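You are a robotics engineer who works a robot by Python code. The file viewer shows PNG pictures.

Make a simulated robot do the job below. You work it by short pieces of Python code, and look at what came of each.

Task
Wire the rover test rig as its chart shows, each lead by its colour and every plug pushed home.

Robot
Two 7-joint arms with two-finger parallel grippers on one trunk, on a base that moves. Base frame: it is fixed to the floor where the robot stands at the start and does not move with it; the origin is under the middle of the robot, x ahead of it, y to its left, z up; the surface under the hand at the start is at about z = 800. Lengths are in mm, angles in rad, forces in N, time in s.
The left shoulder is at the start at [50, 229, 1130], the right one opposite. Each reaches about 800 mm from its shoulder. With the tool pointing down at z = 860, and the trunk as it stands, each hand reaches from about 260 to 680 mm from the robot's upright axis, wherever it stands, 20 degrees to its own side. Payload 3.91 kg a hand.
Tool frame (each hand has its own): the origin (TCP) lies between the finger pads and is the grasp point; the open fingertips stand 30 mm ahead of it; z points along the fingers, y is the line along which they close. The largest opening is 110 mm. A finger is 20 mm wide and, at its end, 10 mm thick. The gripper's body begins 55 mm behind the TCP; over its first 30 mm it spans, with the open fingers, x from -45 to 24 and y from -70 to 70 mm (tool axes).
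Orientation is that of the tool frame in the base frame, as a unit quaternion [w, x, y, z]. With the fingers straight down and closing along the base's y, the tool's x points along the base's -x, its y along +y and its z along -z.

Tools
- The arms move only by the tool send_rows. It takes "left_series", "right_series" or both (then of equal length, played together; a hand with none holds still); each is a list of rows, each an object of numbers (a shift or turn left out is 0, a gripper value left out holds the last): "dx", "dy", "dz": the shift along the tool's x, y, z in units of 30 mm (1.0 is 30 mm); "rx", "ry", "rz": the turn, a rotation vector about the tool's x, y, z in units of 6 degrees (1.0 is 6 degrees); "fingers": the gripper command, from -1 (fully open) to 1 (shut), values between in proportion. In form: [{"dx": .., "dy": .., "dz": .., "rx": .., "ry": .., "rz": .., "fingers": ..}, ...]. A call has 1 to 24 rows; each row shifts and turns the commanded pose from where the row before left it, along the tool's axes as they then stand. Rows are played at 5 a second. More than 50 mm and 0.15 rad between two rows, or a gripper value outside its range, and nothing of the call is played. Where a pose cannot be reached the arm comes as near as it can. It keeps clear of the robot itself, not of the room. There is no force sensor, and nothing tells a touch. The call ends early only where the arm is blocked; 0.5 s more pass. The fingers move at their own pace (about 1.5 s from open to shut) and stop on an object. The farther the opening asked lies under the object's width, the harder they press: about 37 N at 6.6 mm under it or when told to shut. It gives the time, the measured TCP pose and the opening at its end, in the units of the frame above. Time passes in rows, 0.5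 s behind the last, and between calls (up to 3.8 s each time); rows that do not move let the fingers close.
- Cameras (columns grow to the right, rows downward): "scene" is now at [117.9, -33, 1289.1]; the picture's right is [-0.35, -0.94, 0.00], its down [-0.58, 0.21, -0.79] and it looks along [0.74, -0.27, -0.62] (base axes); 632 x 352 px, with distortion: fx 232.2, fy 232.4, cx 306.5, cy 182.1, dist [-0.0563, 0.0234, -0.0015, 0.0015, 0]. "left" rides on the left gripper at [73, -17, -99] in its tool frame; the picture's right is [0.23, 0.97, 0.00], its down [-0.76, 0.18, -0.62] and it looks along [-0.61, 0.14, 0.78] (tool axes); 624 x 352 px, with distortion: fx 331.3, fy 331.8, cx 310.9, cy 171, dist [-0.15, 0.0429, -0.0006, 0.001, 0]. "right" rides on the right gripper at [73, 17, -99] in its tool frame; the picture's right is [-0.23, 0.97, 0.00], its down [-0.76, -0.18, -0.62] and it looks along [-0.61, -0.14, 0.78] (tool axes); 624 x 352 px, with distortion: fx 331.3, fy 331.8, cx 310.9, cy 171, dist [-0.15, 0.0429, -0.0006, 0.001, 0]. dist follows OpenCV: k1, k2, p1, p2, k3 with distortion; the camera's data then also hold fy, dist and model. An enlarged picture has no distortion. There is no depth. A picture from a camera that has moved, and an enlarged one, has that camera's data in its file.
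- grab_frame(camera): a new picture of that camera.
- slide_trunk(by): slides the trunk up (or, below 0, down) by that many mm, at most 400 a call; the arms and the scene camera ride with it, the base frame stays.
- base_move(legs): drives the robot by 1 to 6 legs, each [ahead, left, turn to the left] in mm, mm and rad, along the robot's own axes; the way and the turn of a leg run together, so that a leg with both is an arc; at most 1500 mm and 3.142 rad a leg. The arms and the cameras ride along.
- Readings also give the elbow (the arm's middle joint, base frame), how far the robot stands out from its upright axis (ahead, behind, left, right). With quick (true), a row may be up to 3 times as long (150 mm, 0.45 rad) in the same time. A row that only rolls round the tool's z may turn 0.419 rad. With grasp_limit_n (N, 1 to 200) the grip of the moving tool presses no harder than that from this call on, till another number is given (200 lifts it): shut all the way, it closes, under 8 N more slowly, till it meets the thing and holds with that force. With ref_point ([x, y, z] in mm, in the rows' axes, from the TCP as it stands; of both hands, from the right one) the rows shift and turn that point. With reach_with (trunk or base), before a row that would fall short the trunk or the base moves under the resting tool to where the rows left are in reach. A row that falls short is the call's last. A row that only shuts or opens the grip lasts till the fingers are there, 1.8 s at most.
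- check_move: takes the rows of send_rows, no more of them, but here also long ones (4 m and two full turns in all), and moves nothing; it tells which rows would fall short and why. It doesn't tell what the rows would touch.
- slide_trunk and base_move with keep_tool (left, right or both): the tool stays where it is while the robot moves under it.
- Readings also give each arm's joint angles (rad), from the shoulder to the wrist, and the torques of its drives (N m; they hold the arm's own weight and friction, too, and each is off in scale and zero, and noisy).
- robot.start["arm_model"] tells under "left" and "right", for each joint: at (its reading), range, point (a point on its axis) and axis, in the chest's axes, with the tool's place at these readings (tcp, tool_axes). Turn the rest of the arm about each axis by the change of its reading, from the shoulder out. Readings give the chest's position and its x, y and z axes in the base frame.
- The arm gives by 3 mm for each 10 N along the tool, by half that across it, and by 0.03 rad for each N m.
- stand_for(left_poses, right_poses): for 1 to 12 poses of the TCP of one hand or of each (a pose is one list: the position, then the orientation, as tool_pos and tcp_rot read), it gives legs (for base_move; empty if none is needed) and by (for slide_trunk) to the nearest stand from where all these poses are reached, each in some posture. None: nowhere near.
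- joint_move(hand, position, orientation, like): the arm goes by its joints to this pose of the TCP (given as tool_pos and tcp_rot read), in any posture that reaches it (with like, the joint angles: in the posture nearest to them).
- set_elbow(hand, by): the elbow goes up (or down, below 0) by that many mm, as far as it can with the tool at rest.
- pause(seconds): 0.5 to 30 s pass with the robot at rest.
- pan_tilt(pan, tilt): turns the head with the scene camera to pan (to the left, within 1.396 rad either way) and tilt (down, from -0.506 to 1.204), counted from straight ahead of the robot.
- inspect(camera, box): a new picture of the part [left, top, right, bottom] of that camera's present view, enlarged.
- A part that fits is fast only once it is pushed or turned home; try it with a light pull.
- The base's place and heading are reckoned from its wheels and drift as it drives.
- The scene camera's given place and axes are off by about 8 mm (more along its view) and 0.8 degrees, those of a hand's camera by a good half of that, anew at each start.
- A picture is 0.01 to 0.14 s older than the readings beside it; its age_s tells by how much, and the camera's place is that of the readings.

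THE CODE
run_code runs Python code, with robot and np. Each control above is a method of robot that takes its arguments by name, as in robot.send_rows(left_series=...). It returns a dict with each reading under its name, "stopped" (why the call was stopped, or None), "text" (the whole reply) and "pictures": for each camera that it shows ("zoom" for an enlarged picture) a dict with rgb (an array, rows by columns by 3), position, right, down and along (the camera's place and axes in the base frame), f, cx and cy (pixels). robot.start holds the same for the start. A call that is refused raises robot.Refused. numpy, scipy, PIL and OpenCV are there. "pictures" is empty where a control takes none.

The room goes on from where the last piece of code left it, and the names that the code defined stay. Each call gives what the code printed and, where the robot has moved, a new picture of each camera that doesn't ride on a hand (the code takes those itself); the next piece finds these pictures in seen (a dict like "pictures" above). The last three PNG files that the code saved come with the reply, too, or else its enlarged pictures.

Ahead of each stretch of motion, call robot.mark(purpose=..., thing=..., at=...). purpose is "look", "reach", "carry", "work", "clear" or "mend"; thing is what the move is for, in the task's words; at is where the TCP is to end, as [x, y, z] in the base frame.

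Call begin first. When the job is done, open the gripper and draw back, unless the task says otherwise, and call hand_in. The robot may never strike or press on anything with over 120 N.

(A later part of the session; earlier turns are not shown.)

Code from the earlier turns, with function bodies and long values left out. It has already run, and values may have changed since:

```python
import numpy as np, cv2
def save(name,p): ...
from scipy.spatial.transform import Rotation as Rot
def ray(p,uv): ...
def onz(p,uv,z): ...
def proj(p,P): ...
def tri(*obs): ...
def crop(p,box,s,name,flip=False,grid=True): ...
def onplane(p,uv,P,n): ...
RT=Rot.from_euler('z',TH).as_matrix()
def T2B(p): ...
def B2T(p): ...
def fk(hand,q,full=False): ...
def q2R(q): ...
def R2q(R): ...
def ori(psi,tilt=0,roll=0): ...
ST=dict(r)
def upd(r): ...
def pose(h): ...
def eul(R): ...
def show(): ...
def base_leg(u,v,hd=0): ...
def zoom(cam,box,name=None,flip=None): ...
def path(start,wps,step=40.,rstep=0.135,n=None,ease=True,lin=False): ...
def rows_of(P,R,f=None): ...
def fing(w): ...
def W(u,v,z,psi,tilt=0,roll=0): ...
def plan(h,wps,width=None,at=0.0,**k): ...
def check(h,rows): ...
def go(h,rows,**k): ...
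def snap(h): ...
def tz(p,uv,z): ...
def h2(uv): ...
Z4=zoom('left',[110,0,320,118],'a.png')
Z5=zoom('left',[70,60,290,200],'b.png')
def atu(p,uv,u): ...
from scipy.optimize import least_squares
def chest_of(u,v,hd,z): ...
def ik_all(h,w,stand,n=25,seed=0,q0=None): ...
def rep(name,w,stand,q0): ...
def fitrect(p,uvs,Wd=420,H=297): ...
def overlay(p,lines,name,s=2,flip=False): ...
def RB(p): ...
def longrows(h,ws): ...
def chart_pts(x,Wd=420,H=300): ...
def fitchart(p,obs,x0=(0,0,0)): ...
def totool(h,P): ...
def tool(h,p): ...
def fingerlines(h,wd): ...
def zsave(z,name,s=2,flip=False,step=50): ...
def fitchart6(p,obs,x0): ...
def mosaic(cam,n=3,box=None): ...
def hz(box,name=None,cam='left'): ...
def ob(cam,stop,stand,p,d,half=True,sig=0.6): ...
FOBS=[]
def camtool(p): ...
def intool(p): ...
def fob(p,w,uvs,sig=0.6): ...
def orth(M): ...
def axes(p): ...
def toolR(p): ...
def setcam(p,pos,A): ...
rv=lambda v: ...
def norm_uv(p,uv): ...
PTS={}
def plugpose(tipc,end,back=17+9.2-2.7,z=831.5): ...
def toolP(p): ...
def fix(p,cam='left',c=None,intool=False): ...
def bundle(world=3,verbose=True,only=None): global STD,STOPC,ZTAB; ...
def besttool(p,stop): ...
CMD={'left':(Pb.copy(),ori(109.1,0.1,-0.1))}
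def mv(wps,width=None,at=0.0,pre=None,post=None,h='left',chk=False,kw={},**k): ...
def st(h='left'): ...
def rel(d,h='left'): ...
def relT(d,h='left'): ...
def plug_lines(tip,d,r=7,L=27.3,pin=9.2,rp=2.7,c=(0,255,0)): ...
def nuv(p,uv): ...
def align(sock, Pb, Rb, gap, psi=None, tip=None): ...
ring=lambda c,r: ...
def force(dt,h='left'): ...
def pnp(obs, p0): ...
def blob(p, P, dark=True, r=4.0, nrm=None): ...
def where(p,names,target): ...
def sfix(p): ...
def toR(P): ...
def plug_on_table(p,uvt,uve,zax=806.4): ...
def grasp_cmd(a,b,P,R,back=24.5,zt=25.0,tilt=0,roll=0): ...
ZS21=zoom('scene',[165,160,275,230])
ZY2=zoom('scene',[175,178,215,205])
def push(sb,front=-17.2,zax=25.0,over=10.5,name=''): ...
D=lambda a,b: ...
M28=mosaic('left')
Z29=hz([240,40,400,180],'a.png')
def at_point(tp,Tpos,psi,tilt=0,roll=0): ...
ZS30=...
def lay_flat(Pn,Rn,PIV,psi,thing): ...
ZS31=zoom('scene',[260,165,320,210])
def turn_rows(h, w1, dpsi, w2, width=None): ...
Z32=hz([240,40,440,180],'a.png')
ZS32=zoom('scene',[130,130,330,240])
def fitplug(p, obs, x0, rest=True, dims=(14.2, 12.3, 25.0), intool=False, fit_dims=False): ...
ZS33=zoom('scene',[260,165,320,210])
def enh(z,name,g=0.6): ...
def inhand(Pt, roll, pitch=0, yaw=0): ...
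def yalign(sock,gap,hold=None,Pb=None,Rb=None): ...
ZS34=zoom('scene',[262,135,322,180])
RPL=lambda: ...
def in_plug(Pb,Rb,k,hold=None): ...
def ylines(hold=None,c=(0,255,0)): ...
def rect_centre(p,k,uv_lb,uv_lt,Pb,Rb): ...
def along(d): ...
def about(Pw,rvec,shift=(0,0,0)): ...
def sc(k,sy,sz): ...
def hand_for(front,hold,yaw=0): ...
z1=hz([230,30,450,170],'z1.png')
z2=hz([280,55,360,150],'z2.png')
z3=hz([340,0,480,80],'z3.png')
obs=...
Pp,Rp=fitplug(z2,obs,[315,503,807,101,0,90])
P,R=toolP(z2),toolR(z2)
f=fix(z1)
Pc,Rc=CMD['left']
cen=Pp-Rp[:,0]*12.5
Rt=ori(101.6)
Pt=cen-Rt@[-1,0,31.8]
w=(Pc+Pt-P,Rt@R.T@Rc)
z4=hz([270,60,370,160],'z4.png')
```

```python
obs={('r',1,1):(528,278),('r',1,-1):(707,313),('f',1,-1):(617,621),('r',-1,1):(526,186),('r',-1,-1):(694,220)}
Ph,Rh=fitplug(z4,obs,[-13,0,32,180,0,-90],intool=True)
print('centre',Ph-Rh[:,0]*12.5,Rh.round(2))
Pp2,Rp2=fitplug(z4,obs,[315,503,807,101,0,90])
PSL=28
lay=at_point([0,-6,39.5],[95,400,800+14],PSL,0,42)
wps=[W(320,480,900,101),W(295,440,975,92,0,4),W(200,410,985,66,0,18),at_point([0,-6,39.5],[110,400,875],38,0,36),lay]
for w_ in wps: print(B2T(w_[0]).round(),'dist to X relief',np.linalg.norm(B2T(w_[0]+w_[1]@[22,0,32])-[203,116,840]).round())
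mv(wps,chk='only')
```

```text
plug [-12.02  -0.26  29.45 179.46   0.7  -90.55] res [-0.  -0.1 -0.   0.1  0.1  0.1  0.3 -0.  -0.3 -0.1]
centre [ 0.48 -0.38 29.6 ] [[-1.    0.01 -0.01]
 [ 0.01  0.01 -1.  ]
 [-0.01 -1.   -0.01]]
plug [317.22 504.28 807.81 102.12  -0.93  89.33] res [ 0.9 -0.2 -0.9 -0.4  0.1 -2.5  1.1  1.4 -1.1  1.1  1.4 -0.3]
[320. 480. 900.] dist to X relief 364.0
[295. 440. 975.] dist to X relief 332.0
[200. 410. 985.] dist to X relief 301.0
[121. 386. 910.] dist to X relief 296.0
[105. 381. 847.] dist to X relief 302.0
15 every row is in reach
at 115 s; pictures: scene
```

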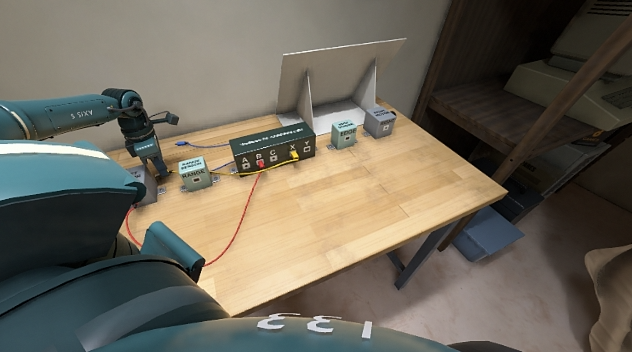

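```python
PSL=25
lay=at_point([0,-6,39.5],[88,400,800+12],PSL,0,42)
wps=[W(317,472,895,101),W(293,435,975,90,0,4),W(198,408,985,64,0,18),at_point([0,-6,39.5],[102,400,875],35,0,36),lay]
robot.mark(purpose='carry',thing='second plug of the yellow lead',at=lay[0].tolist())
mv(wps,chk=True,step=35);st()
m2=mosaic('left',2);save('m2.png',m2['rgb'])
z5=hz([270,50,370,150],'z5.png');enh(z5,'z5.png',0.7)
zs=zoom('scene',[90,120,330,290],'zs.png')
```

```text
16 every row is in reach
left T [ 98.2  381.63 844.9 ] [24.7  -0.12 42.29] err [ 0.92  1.54 -0.47] w 11.8 elbow [ 114.  539. 1114.] q [1.41, 1.43, -1.87, 1.94, -1.51, 1.84, -1.22] t 118.2 None
at 118 s; pictures: scene, m2.png, z5.png, zs.png
```

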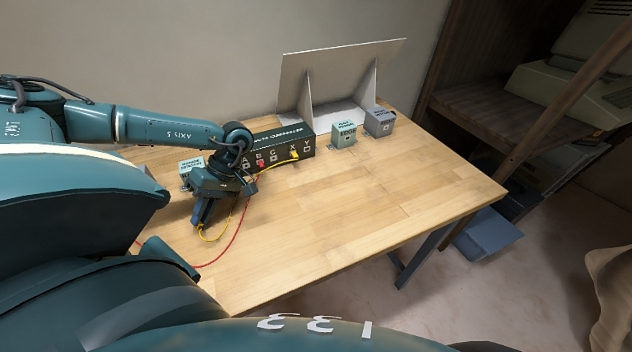

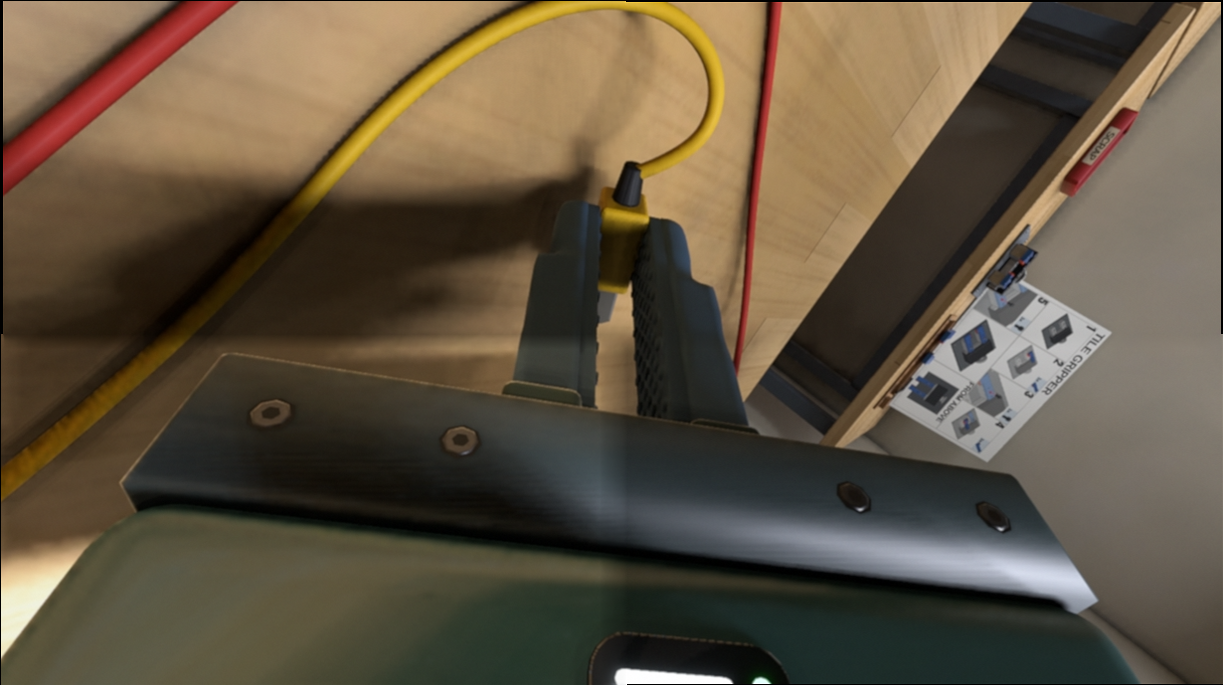

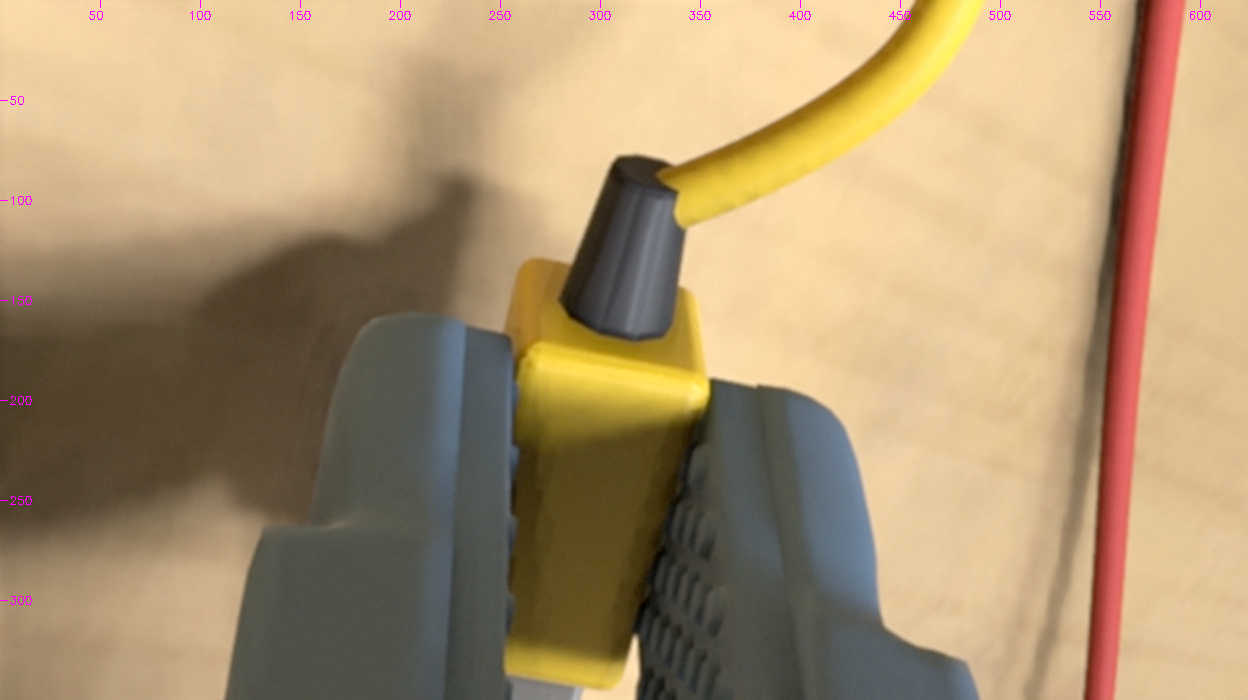

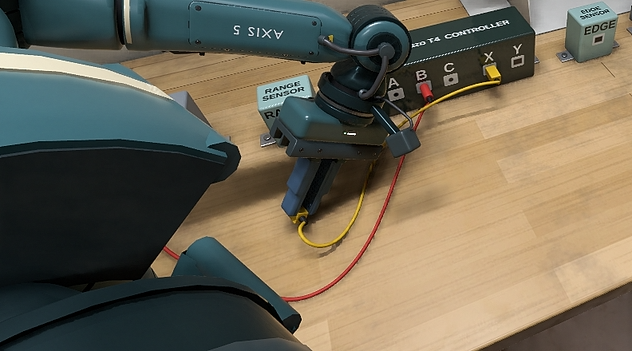

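```python
def lay_flat2(Pn,Rn,PIV,psi,thing):
    Pc,Rc=CMD['left'];Pe=0.6*Pn+0.4*Pc;zerr=Pe[2]-Pc[2]
    dz=(Pe+Rn@PIV)[2]-ZTAB;print('pivot above table',round(dz,1),'finger',round((Pe+Rn@[0,-16,30])[2]-ZTAB,1))
    w0=(Pc-[0,0,dz+0.3],Rc)
    robot.mark(purpose='carry',thing=thing,at=w0[0].tolist())
    mv([w0],n=2);st()
    side=-Rc[:,1].copy();side[2]=0;side/=np.linalg.norm(side)
    C=np.array([0,-17.6,30.]);c0=w0[0]+Rc@C;zc=ZTAB+0.4-zerr
    ws=[]
    for s,rl in((1,42),(7,40),(15,36),(24,33)):
        R=ori(psi,0,rl);c=c0+side*s;c[2]=zc;ws.append((c-R@C,R))
    robot.mark(purpose='work',thing=thing+', tipped onto its flat side',at=ws[-1][0].tolist())
    P,R=np.array([w0[0]]+[w[0] for w in ws]),np.array([Rc]+[w[1] for w in ws])
    rows=rows_of(P,R);rows[0]['fingers']=fing(15.2)
    r=go('left',rows);CMD['left']=pose('left') if r['stopped'] else ws[-1];st()
lay_flat2(toolP(z5),toolR(z5),np.array([0,-6,39.5]),PSL,'second plug of the yellow lead')
z6=hz([270,20,430,160],'z6.png');enh(z6,'z6.png',0.7)
zs=zoom('scene',[165,195,245,255],'zs.png')
```

```text
pivot above table 11.9 finger 12.2
left T [ 98.96 381.89 834.8 ] [24.69 -0.12 42.24] err [1.68 1.8  1.65] w 11.8 elbow [ 121.  532. 1112.] q [1.38, 1.42, -1.88, 1.93, -1.52, 1.81, -1.22] t 118.9 None
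left T [105.13 364.24 836.9 ] [24.51 -0.26 33.29] err [-0.01  0.99  1.56] w 14.7 elbow [ 113.  544. 1113.] q [1.4, 1.46, -1.84, 1.97, -1.57, 1.72, -1.23] t 120.2 None
at 120 s; pictures: scene, z6.png, zs.png
```

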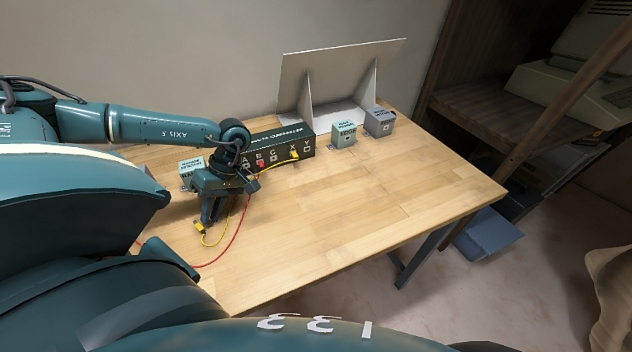

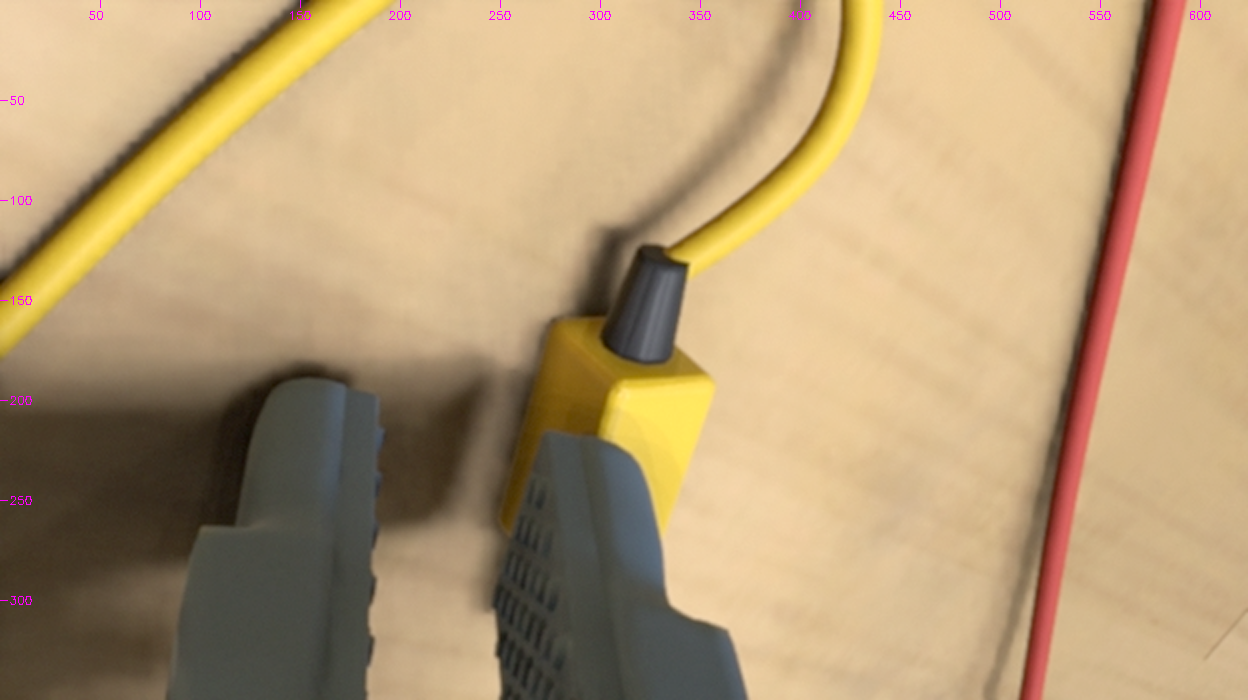

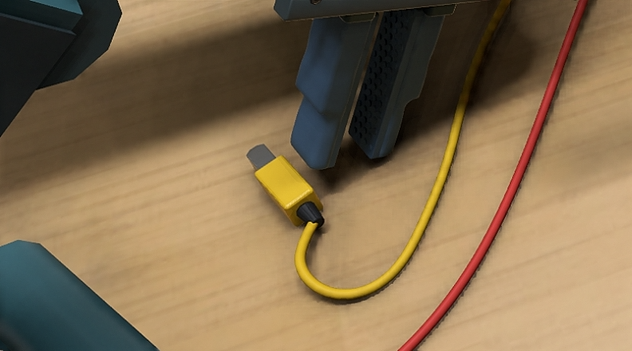

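```python
obs={('r',-1,-1):(557,321),('r',-1,1):(623,383),('r',1,1):(713,381),('f',-1,-1):(503,523)}
Pp,Rp=fitplug(z6,obs,[105,395,806,25,0,0])
zs=zoom('scene',[185,215,215,240]);zsave(zs,'zs.png')
def plines(Pp,Rp): return ylines((Pp,Rp))
overlay(setcam(zs,*(lambda f:(f['position'],axes(f)))(sfix(zs))),plines(Pp,Rp),'zs2.png')
overlay(fix(z6),plines(Pp,Rp),'z6o.png')
```

```text
plug [ 99.   407.8  806.28  24.24   0.     3.81] res [ 0.7  3.3 -1.7 -0.6  3.2 -2.  -2.1 -0.5 -0.4  0. ]
at 120 s; pictures: zs.png, zs2.png, z6o.png
```

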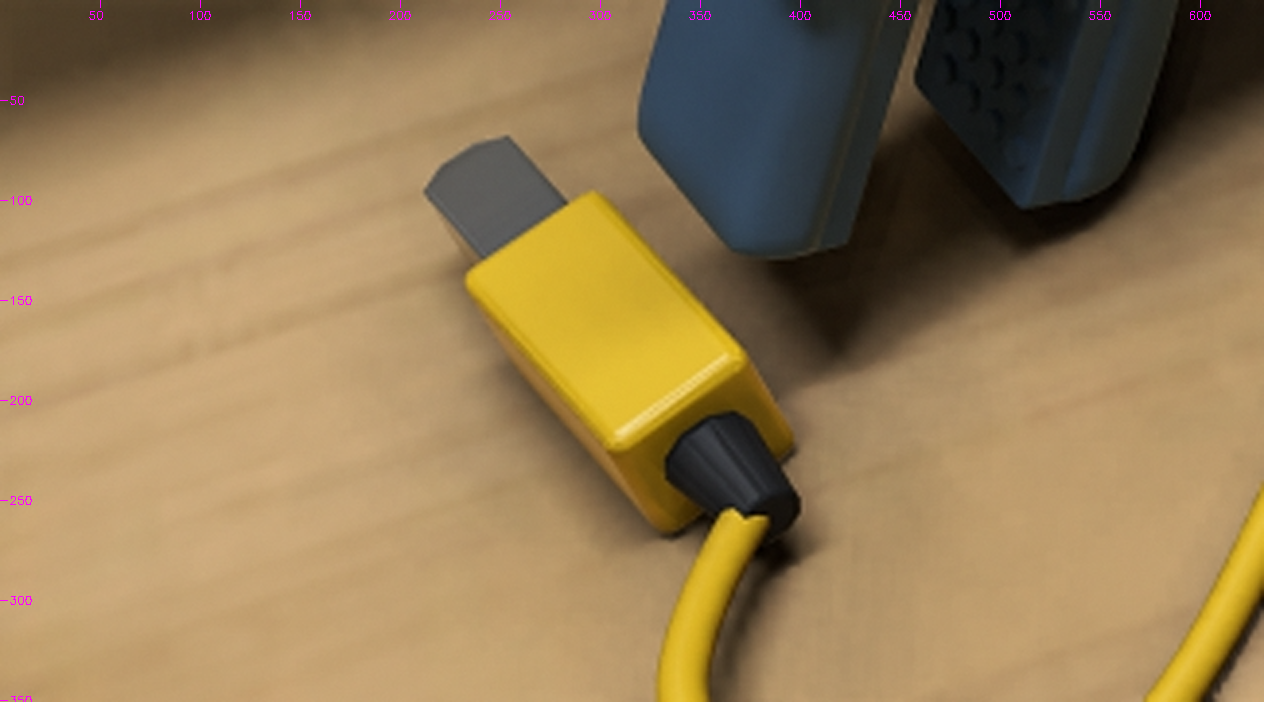

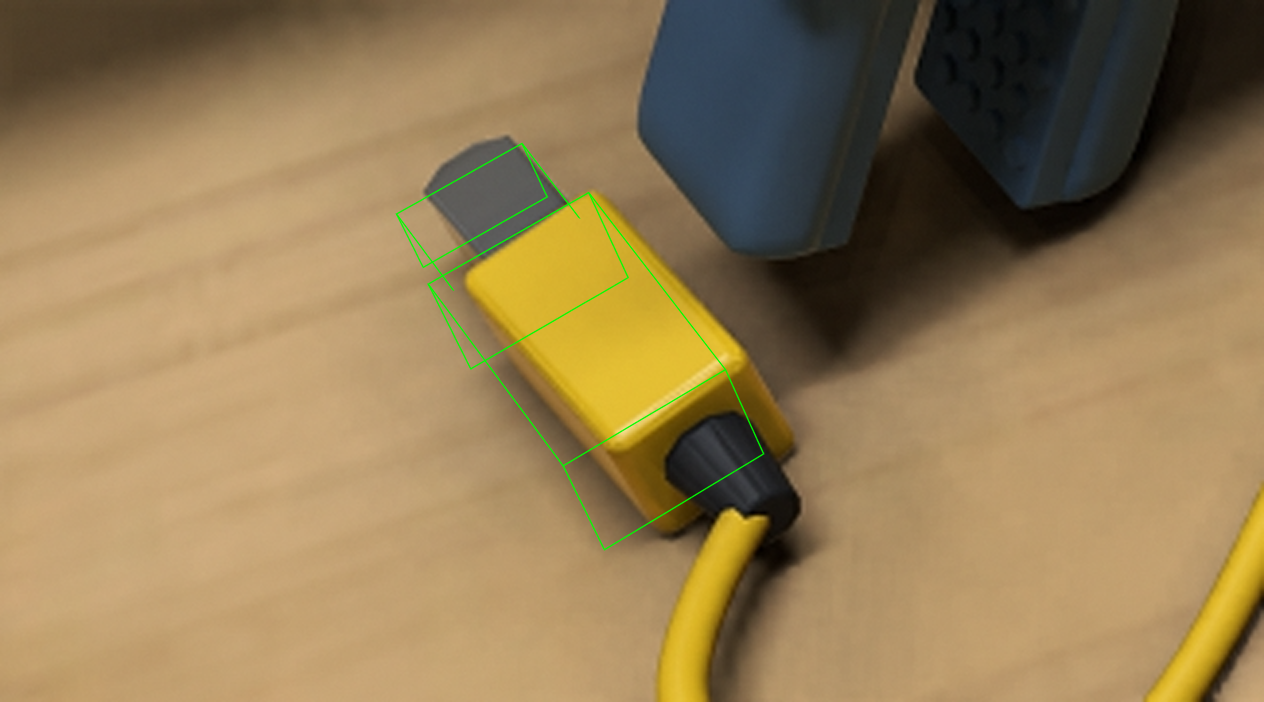

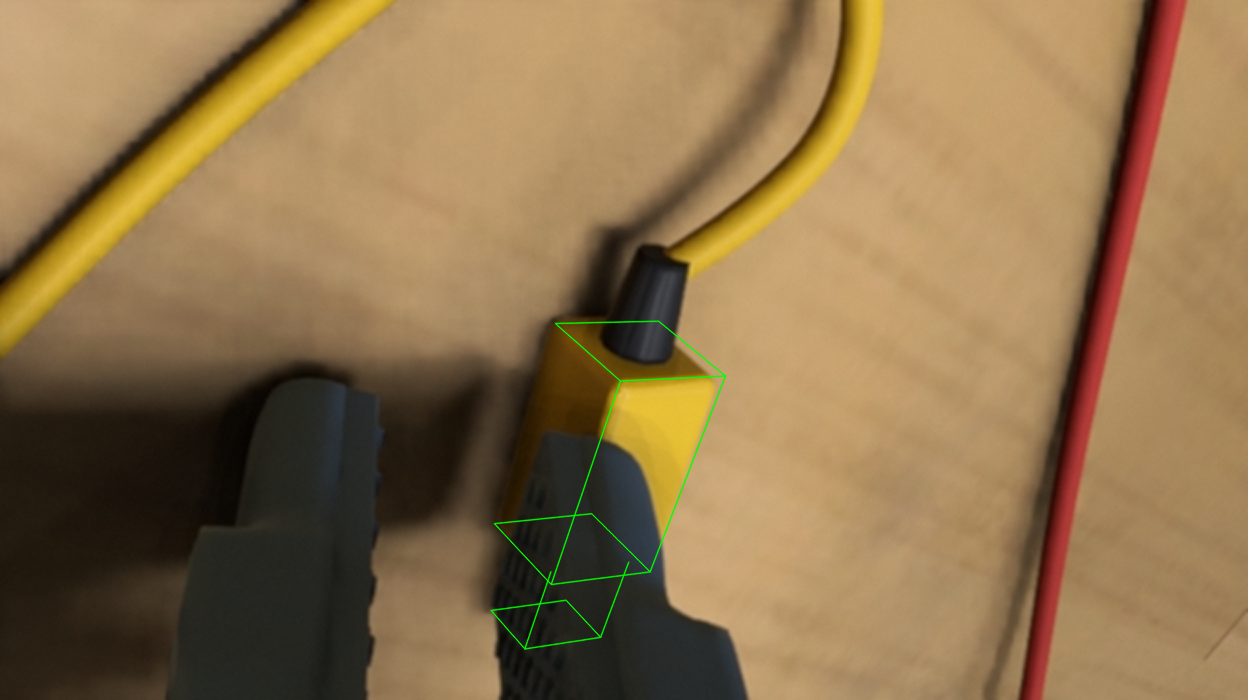

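```python
import time
pics={k:v for k,v in globals().items() if isinstance(v,dict) and 'rgb' in v}
def yel(a):
    h=cv2.cvtColor(a,cv2.COLOR_RGB2HSV);return ((h[...,0]>18)&(h[...,0]<32)&(h[...,1]>190)&(h[...,2]>90)).sum()
for k,v in pics.items():
    print(k,v['rgb'].shape[:2],int(v['f']),'hand' if 'tool' in v else 'scene',B2T(v['position']).round(),yel(v['rgb']))
```

```text
S0 (352, 632) 232 scene [-439. -115. 1289.] 0
R0 (352, 624) 331 scene [-184. -295. 1252.] 0
L0 (352, 624) 331 scene [-298.  -28. 1272.] 0
S1 (352, 632) 232 scene [-495.  -20. 1305.] 12
S2 (352, 632) 232 scene [-456.  -94. 1264.] 0
L1 (352, 624) 331 scene [-123.   52. 1271.] 0
R1 (352, 624) 331 scene [ -97. -236. 1254.] 0
S3 (352, 632) 232 scene [-278.   47. 1287.] 0
Z1 (350, 624) 566 scene [ -97. -236. 1254.] 0
Z2 (350, 624) 1286 scene [ -97. -236. 1254.] 0
Z3 (351, 632) 1372 scene [-278.   47. 1287.] 0
L2 (352, 624) 331 scene [ 269.  125. 1264.] 0
Z4 (350, 624) 863 scene [ 269.  125. 1264.] 1262
Z5 (350, 624) 756 scene [ 269.  125. 1264.] 1169
Z6 (350, 624) 556 scene [ 269.  125. 1264.] 0
e (350, 624) 1047 hand [143.  40. 932.] 5545
L3 (352, 624) 331 scene [ 267.  132. 1265.] 0
S5 (352, 632) 232 scene [-221.  -15. 1418.] 0
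Z7 (351, 632) 796 scene [-221.  -15. 1418.] 0
Z8 (350, 624) 502 scene [ 267.  132. 1265.] 0
L4 (352, 624) 331 hand [ 267.  132. 1265.] 0
Z9 (350, 624) 573 scene [ 267.  132. 1265.] 0
ZA (350, 624) 849 scene [ 267.  132. 1265.] 0
S6 (352, 632) 232 scene [-221.  -18. 1418.] 0
ZB (351, 632) 845 scene [-221.  -18. 1418.] 182
L5 (352, 624) 331 hand [ 215.  297. 1222.] 0
ZC (350, 624) 657 hand [ 215.  297. 1222.] 0
S7 (352, 632) 232 scene [-220.  -18. 1416.] 0
ZD (351, 632) 1319 scene [-220.  -18. 1416.] 0
ZE (351, 632) 1319 scene [-221.  -18. 1416.] 0
L6 (352, 624) 331 scene [ 164.  294. 1144.] 0
ZF (351, 632) 886 scene [-221.  -18. 1416.] 0
RR (352, 624) 331 scene [-154. -403. 1392.] 0
L7 (352, 624) 331 scene [ 365. -208. 1236.] 0
S8 (352, 632) 232 scene [-220.  -18. 1418.] 1
ZG (351, 632) 839 scene [-220.  -18. 1418.] 0
ZH (351, 632) 1353 scene [-220.  -18. 1418.] 0
ZI (351, 632) 660 scene [-221.  -18. 1418.] 0
M7 (988, 1763) 808 hand [ 365. -208. 1236.] 0
M8 (988, 1763) 808 hand [ 364. -209. 1138.] 0
ZR (351, 632) 1768 scene [-221.  -18. 1418.] 0
M9 (988, 1763) 808 hand [  86. -146. 1014.] 0
Z9a (350, 624) 975 hand [  86. -146. 1014.] 0
Z9b (350, 624) 944 hand [  86. -146. 1014.] 0
Z9s (351, 632) 1049 scene [-221.  -18. 1415.] 0
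ZS (351, 632) 1336 scene [-221.  -18. 1415.] 2011
ZS2 (351, 632) 1539 scene [-221.  -18. 1415.] 0
CT (350, 624) 944 hand [-488. -115.  -99.] 0
p (352, 624) 331 hand [  86. -146. 1014.] 0
Z9c (350, 624) 975 hand [  86. -146. 1014.] 0
Z10 (350, 624) 921 hand [  86. -141.  954.] 0
M10 (988, 1763) 808 hand [  86. -141.  954.] 0
Z11 (350, 624) 944 hand [  88. -142.  930.] 0
M12 (988, 1763) 808 hand [113. 167. 968.] 0
Z12 (350, 624) 809 hand [113. 167. 968.] 0
ZP (350, 624) 2567 hand [139. 178. 965.] 0
f12 (988, 1763) 808 hand [109. 164. 976.] 0
Z13 (350, 624) 1040 hand [128. 177. 962.] 0
M13 (988, 1763) 808 hand [128. 177. 962.] 0
ZS13 (351, 632) 1802 scene [-220.  -18. 1418.] 0
Z14 (350, 624) 1040 hand [139. 178. 965.] 0
M14 (988, 1763) 808 hand [139. 178. 965.] 0
Z15 (350, 624) 1012 hand [144. 179. 965.] 0
Z16 (350, 624) 1012 hand [145. 179. 966.] 0
Z17 (350, 624) 1012 hand [142. 179. 962.] 0
ZR2 (351, 632) 1934 scene [-220.  -18. 1418.] 0
f (350, 624) 787 hand [353. 416. 973.] 3458
Z18 (350, 624) 1012 hand [139. 179. 964.] 0
Z19 (350, 624) 921 hand [  48. -133.  956.] 0
ZS19 (351, 632) 1802 scene [-221.  -18. 1417.] 0
Z20 (350, 624) 944 hand [  48. -135.  931.] 0
ZLM (351, 632) 1227 scene [-221.  -18. 1417.] 153
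f4 (352, 624) 331 hand [ 269.  131. 1274.] 0
f5 (352, 624) 331 hand [ 216.  301. 1231.] 0
S9 (352, 632) 232 scene [-220.  -18. 1415.] 6
M21 (988, 1763) 808 hand [104. 546. 998.] 13959
ZS21 (351, 632) 1141 scene [-283.  264. 1415.] 2257
ZS22 (351, 632) 1156 scene [-283.  264. 1415.] 0
ZY1 (350, 624) 1022 hand [104. 546. 998.] 21504
ZY2 (351, 632) 2955 scene [-283.  264. 1415.] 16208
Z21 (350, 624) 1365 hand [104. 546. 998.] 0
L22 (352, 624) 331 scene [143. 677. 974.] 0
M23 (988, 1763) 808 hand [ 97. 509. 966.] 0
Z23 (350, 624) 809 hand [ 97. 509. 966.] 0
M24 (988, 1763) 808 hand [110. 520. 964.] 0
Z24 (350, 624) 1012 hand [110. 520. 964.] 0
M25 (988, 1763) 808 hand [126. 520. 965.] 0
Z25 (350, 624) 1012 hand [126. 520. 965.] 0
Z26 (350, 624) 1012 hand [122. 519. 962.] 0
fl (350, 624) 1022 hand [ 102.  541. 1006.] 21504
fs (351, 632) 2955 scene [-281.  262. 1411.] 16208
Z27 (350, 624) 1012 hand [120. 520. 960.] 0
Z28 (350, 624) 734 hand [331. 386. 968.] 6989
M28 (988, 1763) 808 hand [331. 386. 968.] 10849
Z29 (350, 624) 804 hand [329. 387. 938.] 12438
M30 (988, 1763) 808 hand [147.  62. 930.] 2731
ZS30 (351, 632) 722 scene [-283.  264. 1274.] 448
Z31 (350, 624) 742 hand [144.  59. 927.] 427
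ZS31 (351, 632) 1805 scene [-284.  264. 1281.] 2414
Z32 (350, 624) 794 hand [ 66. 215. 954.] 12069
ZS32 (351, 632) 712 scene [-283.  264. 1277.] 1042
Z33 (350, 624) 872 hand [ 65. 215. 929.] 8710
ZS33 (351, 632) 1805 scene [-283.  264. 1277.] 2058
Z33b (350, 624) 1274 hand [ 65. 215. 929.] 19097
M34 (988, 1763) 808 hand [130.  34. 933.] 9091
Z34 (350, 624) 1040 hand [130.  34. 933.] 12284
ZS34 (351, 632) 1805 scene [-283.  264. 1277.] 3347
Z34b (350, 624) 1931 hand [130.  34. 933.] 159
Z34c (350, 624) 1318 hand [130.  34. 933.] 3738
Z34d (350, 624) 1047 hand [130.  34. 933.] 7725
Z35 (350, 624) 1047 hand [144.  34. 936.] 6466
Z35c (350, 624) 1075 hand [144.  34. 936.] 6898
Z36 (350, 624) 1047 hand [145.  39. 932.] 5869
ZS36 (351, 632) 1805 scene [-288.  265. 1278.] 2789
Z37 (350, 624) 1047 hand [143.  40. 932.] 6049
Z (350, 624) 949 hand [151.  97. 962.] 4755
M37 (988, 1763) 808 hand [143.  40. 932.] 8350
ZS37 (351, 632) 730 scene [-285.  265. 1278.] 509
Z37b (350, 624) 2578 hand [143.  40. 932.] 11923
Z38 (350, 624) 949 hand [149.  94. 959.] 9301
Z39 (350, 624) 949 hand [145.  96. 961.] 3793
Z40 (350, 624) 949 hand [151.  97. 962.] 4755
Z41 (350, 624) 949 hand [148.  96. 960.] 4064
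ZS41 (351, 632) 1221 scene [-283.  264. 1277.] 2094
ZS42 (351, 632) 2650 scene [-283.  264. 1277.] 8788
ms (1004, 1803) 639 scene [-283.  264. 1277.] 698
ml (685, 1223) 561 hand [148.  96. 960.] 7532
m1 (685, 1223) 561 hand [349. 420. 965.] 2161
z1 (350, 624) 787 hand [349. 420. 965.] 3458
z2 (350, 624) 1192 hand [349. 420. 965.] 4382
z3 (350, 624) 1255 hand [349. 420. 965.] 6797
z4 (350, 624) 1135 hand [351. 423. 939.] 9726
m2 (685, 1223) 561 hand [ 64. 278. 906.] 12702
z5 (350, 624) 1128 hand [ 64. 278. 906.] 8607
zs (351, 632) 3161 scene [-283.  264. 1275.] 15012
z6 (350, 624) 787 hand [ 67. 271. 910.] 8490
at 120 s; pictures: none, as the robot has not moved
```

```python
def sheet(ps,name,cols=2,w=800):
    ims=[cv2.resize(p['rgb'] if isinstance(p,dict) else p,(w,int(w*352/624)),interpolation=cv2.INTER_CUBIC) for p in ps]
    while len(ims)%cols: ims.append(ims[0]*0)
    save(name,np.vstack([np.hstack(ims[i:i+cols]) for i in range(0,len(ims),cols)]))
sheet([Z4,Z5,ZS21,ZY2],'a.png');sheet([M28,Z29,ZS30,ZS31],'b.png');sheet([ZS32,Z32,ZS33,ZS34],'c.png')
```

```text
at 120 s; pictures: a.png, b.png, c.png
```

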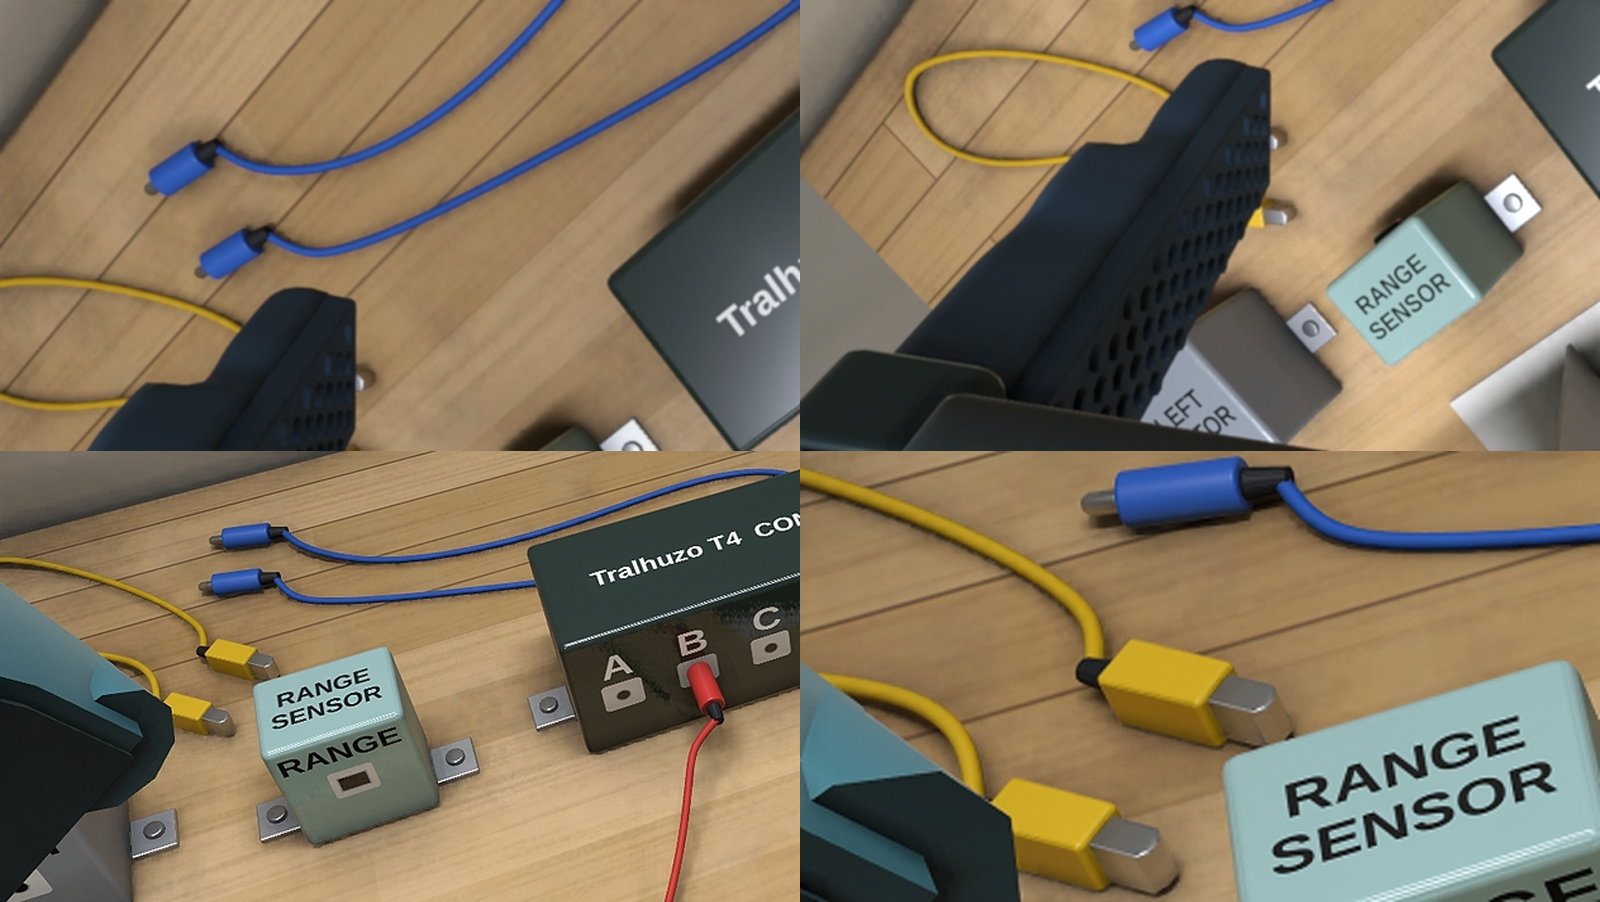

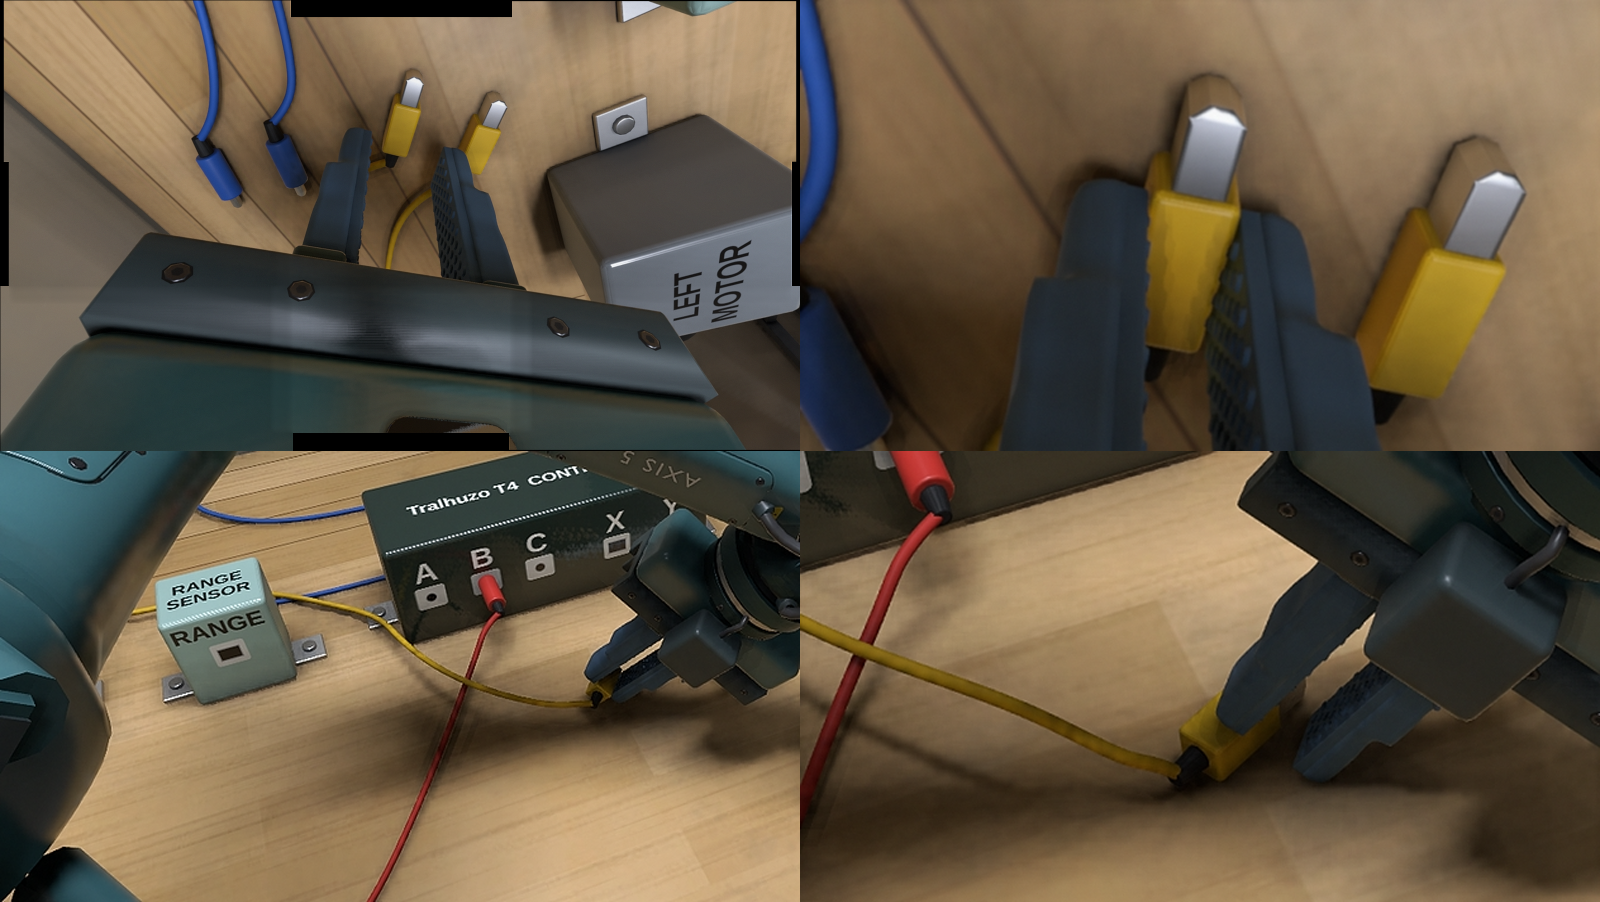

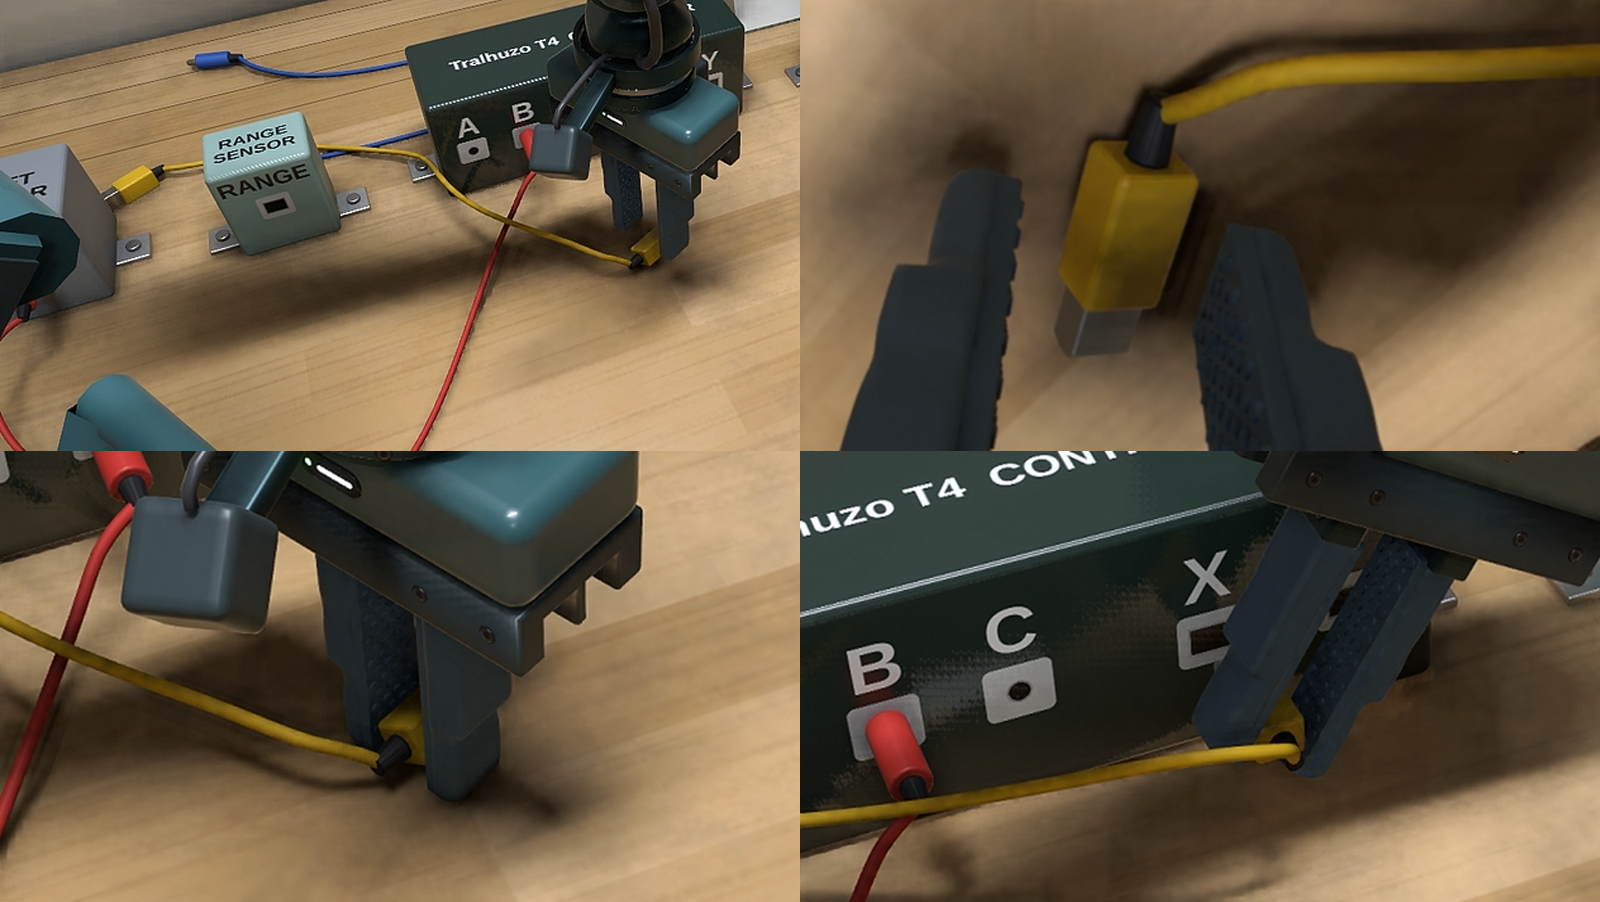

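```python
print([f_[1].tolist() for f_ in FOBS][:4])
oh={('r',1,1):(623,383),('r',1,-1):(713,381),('r',-1,1):(557,321),('f',-1,1):(503,523)}
Pp,Rp=fitplug(z6,oh,[100,405,807,25,0,90])
osn={('r',1,-1):(617,449),('r',1,1):(745,360),('f',1,-1):(469,280),('f',1,1):(595,193),('r',-1,-1):(666,531),('r',-1,1):(793,445)}
Ps,Rs=fitplug(zs,osn,[100,405,807,25,0,90])
P,R=toolP(z6),toolR(z6);f=sfix(zs);wd=ST['left_gripper_width']
L=[([P+R@[sx*10,sy*(wd/2+t),30] for sx,t in((1,0),(-1,0),(-1,10),(1,10),(1,0))],(0,255,0)) for sy in(1,-1)]
overlay(f,L+ylines((Ps,Rs),(255,0,0)),'zs2.png')
zx=zoom('scene',[225,140,305,200]);zsave(zx,'zx.png')
```

```text
[[10.0, -15.75, 30.0], [10.0, 15.75, 30.0], [-10.0, 15.75, 30.0], [10.0, -28.05, 30.0]]
plug [ 98.89 405.65 808.51  24.78  -1.94  97.87] res [-0.4 -0.2  0.9 -0.1 -0.3  0.8 -0.3 -0.5 -0.  -0.6]
plug [ 97.65 405.27 807.45  27.27  -1.17  90.49] res [ 0.2 -0.6 -0.7  0.2 -0.1 -1.3 -0.4  0.4  1.4  0.8 -0.4  0.4 -0.  -0.4]
at 120 s; pictures: zs2.png, zx.png
```

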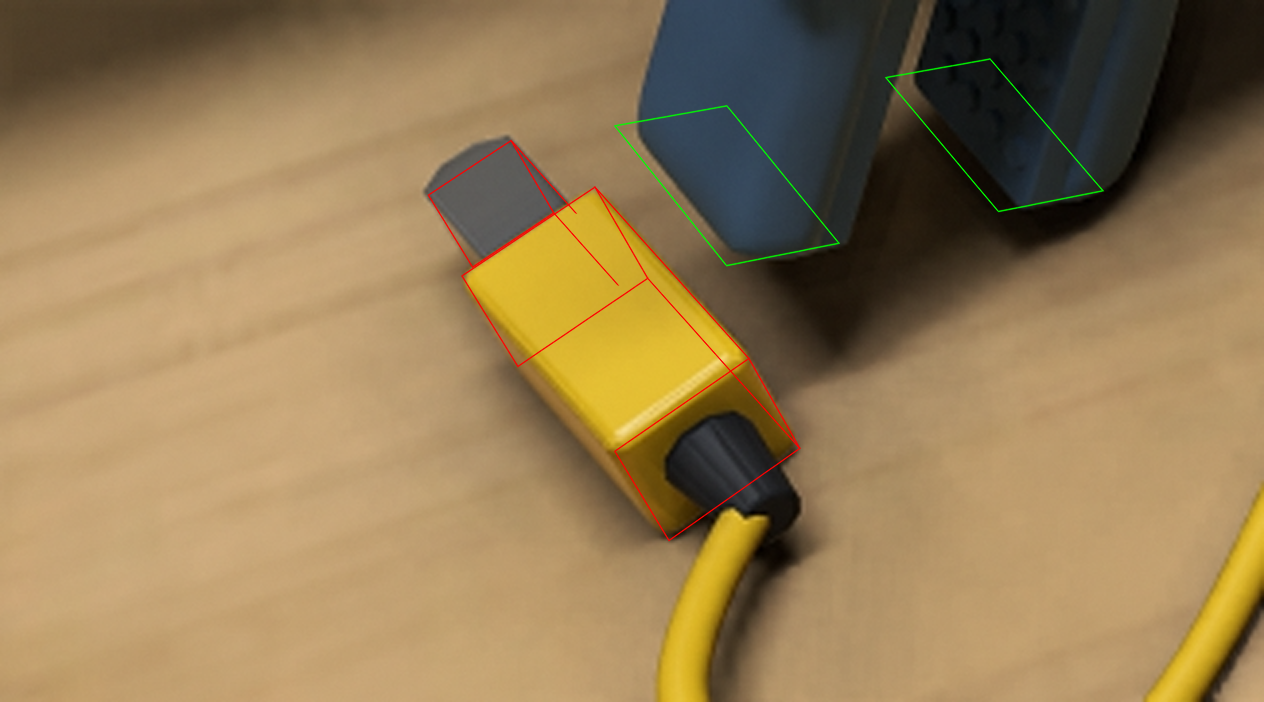

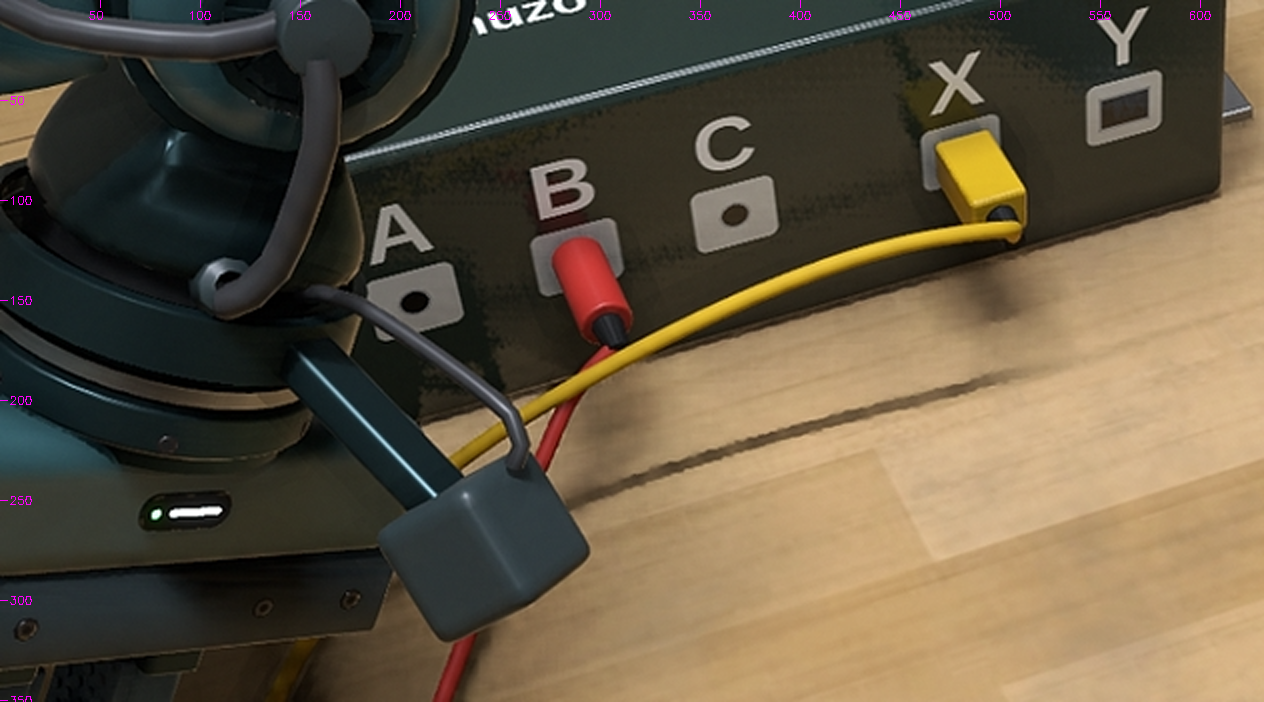

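```python
def pmodel(k,dims=(14.2,12.3,25.0)):
    Wd,H,Ln=dims;e=0.35;s,sy,sz=k
    return np.array(dict(f=(-e,sy*(Wd/2-e),sz*(H/2-e)),r=(-Ln+e,sy*(Wd/2-e),sz*(H/2-e)))[s])
fs_=sfix(zs);fh_=fix(z6)
fo=[((10,wd/2,30),(848,243)),((10,-wd/2,30),(1022,207)),((-10,-wd/2,30),(915,82))]
def res(x):
    Pq=T2B([x[0],x[1],ZTAB+7.1]);Rq=RT@Rot.from_euler('ZYX',[x[2],0,90],degrees=True).as_matrix();d=x[3:6]
    o=[proj(fs_,Pq+Rq@pmodel(k))-h2(uv) for k,uv in osn.items()]
    o+=[proj(fh_,Pq-d+Rq@pmodel(k))-h2(uv) for k,uv in oh.items()]
    o+=[(proj(fs_,P+d+R@np.array(k))-h2(uv))/2 for k,uv in fo]
    return np.concatenate(o)
s=least_squares(res,[98,405,27,0,0,0]);print(s.x,np.round(s.fun,1))
Pt=P+s.x[3:];print('true TCP',B2T(Pt),'cmd',B2T(CMD['left'][0]),'upper tip',(Pt+R@[0,wd/2,30])[2]-ZTAB,'lower outer',(Pt+R@[0,-wd/2-10,30])[2]-ZTAB)
```

```text
[ 97.83 405.22  26.98  -1.27  -1.43   0.02] [-0.9 -1.1 -1.8 -0.4  0.6 -0.6  0.2  0.9  1.8  0.8 -0.   0.3  3.5  2.5  0.4 -2.9 -2.9  1.9 -1.5 -2.   3.1  0.1 -0.7  1.2 -2.1 -1.1]
true TCP [104.23 361.92 836.41] cmd [105.14 363.24 835.34] upper tip 15.560936595296539 lower outer 2.0089628182834076
at 120 s; pictures: none, as the robot has not moved
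```

```python
Pq=T2B([97.9,405.3,ZTAB]);psq=27.0;Rq=RT@Rot.from_euler('z',psq,degrees=True).as_matrix()
cen=Pq-Rq[:,0]*12.5
def byU(y,z,rl,w_,ps=psq):
    R_=ori(ps,0,rl);return (cen-Rq[:,1]*(y+6.15)+[0,0,z]+Rq[:,0]*0.0-R_@[0,w_/2,30],R_)
wps=[byU(6,20,25,20),byU(-13,19.5,8,24),byU(-18.15,15,0,24),byU(-18.15,9.5,0,24)]
for w_ in wps: print(B2T(w_[0]).round(1))
robot.mark(purpose='mend',thing='second plug of the yellow lead, back on its edge',at=wps[-1][0].tolist())
mv(wps,width=24,at=0.25,post=[dict(fingers=1.0)],chk=True,step=20);st()
z7=hz([270,60,370,160],'z7.png');enh(z7,'z7.png',0.7)
zs=zoom('scene',[185,212,215,237]);zsave(zs,'zs.png')
```

```text
[102.1 369.4 842.8]
[ 90.9 391.4 847.3]
[ 86.8 399.6 844.8]
[ 86.8 399.6 839.3]
8 every row is in reach
left T [ 87.47 400.25 840.6 ] [26.76 -0.33  0.25] err [0.71 0.63 1.3 ] w 11.7 elbow [  11.  663. 1148.] q [1.38, 1.99, -1.85, 2.34, -1.84, 1.19, -1.33] t 122.6 None
at 123 s; pictures: scene, z7.png, zs.png
```

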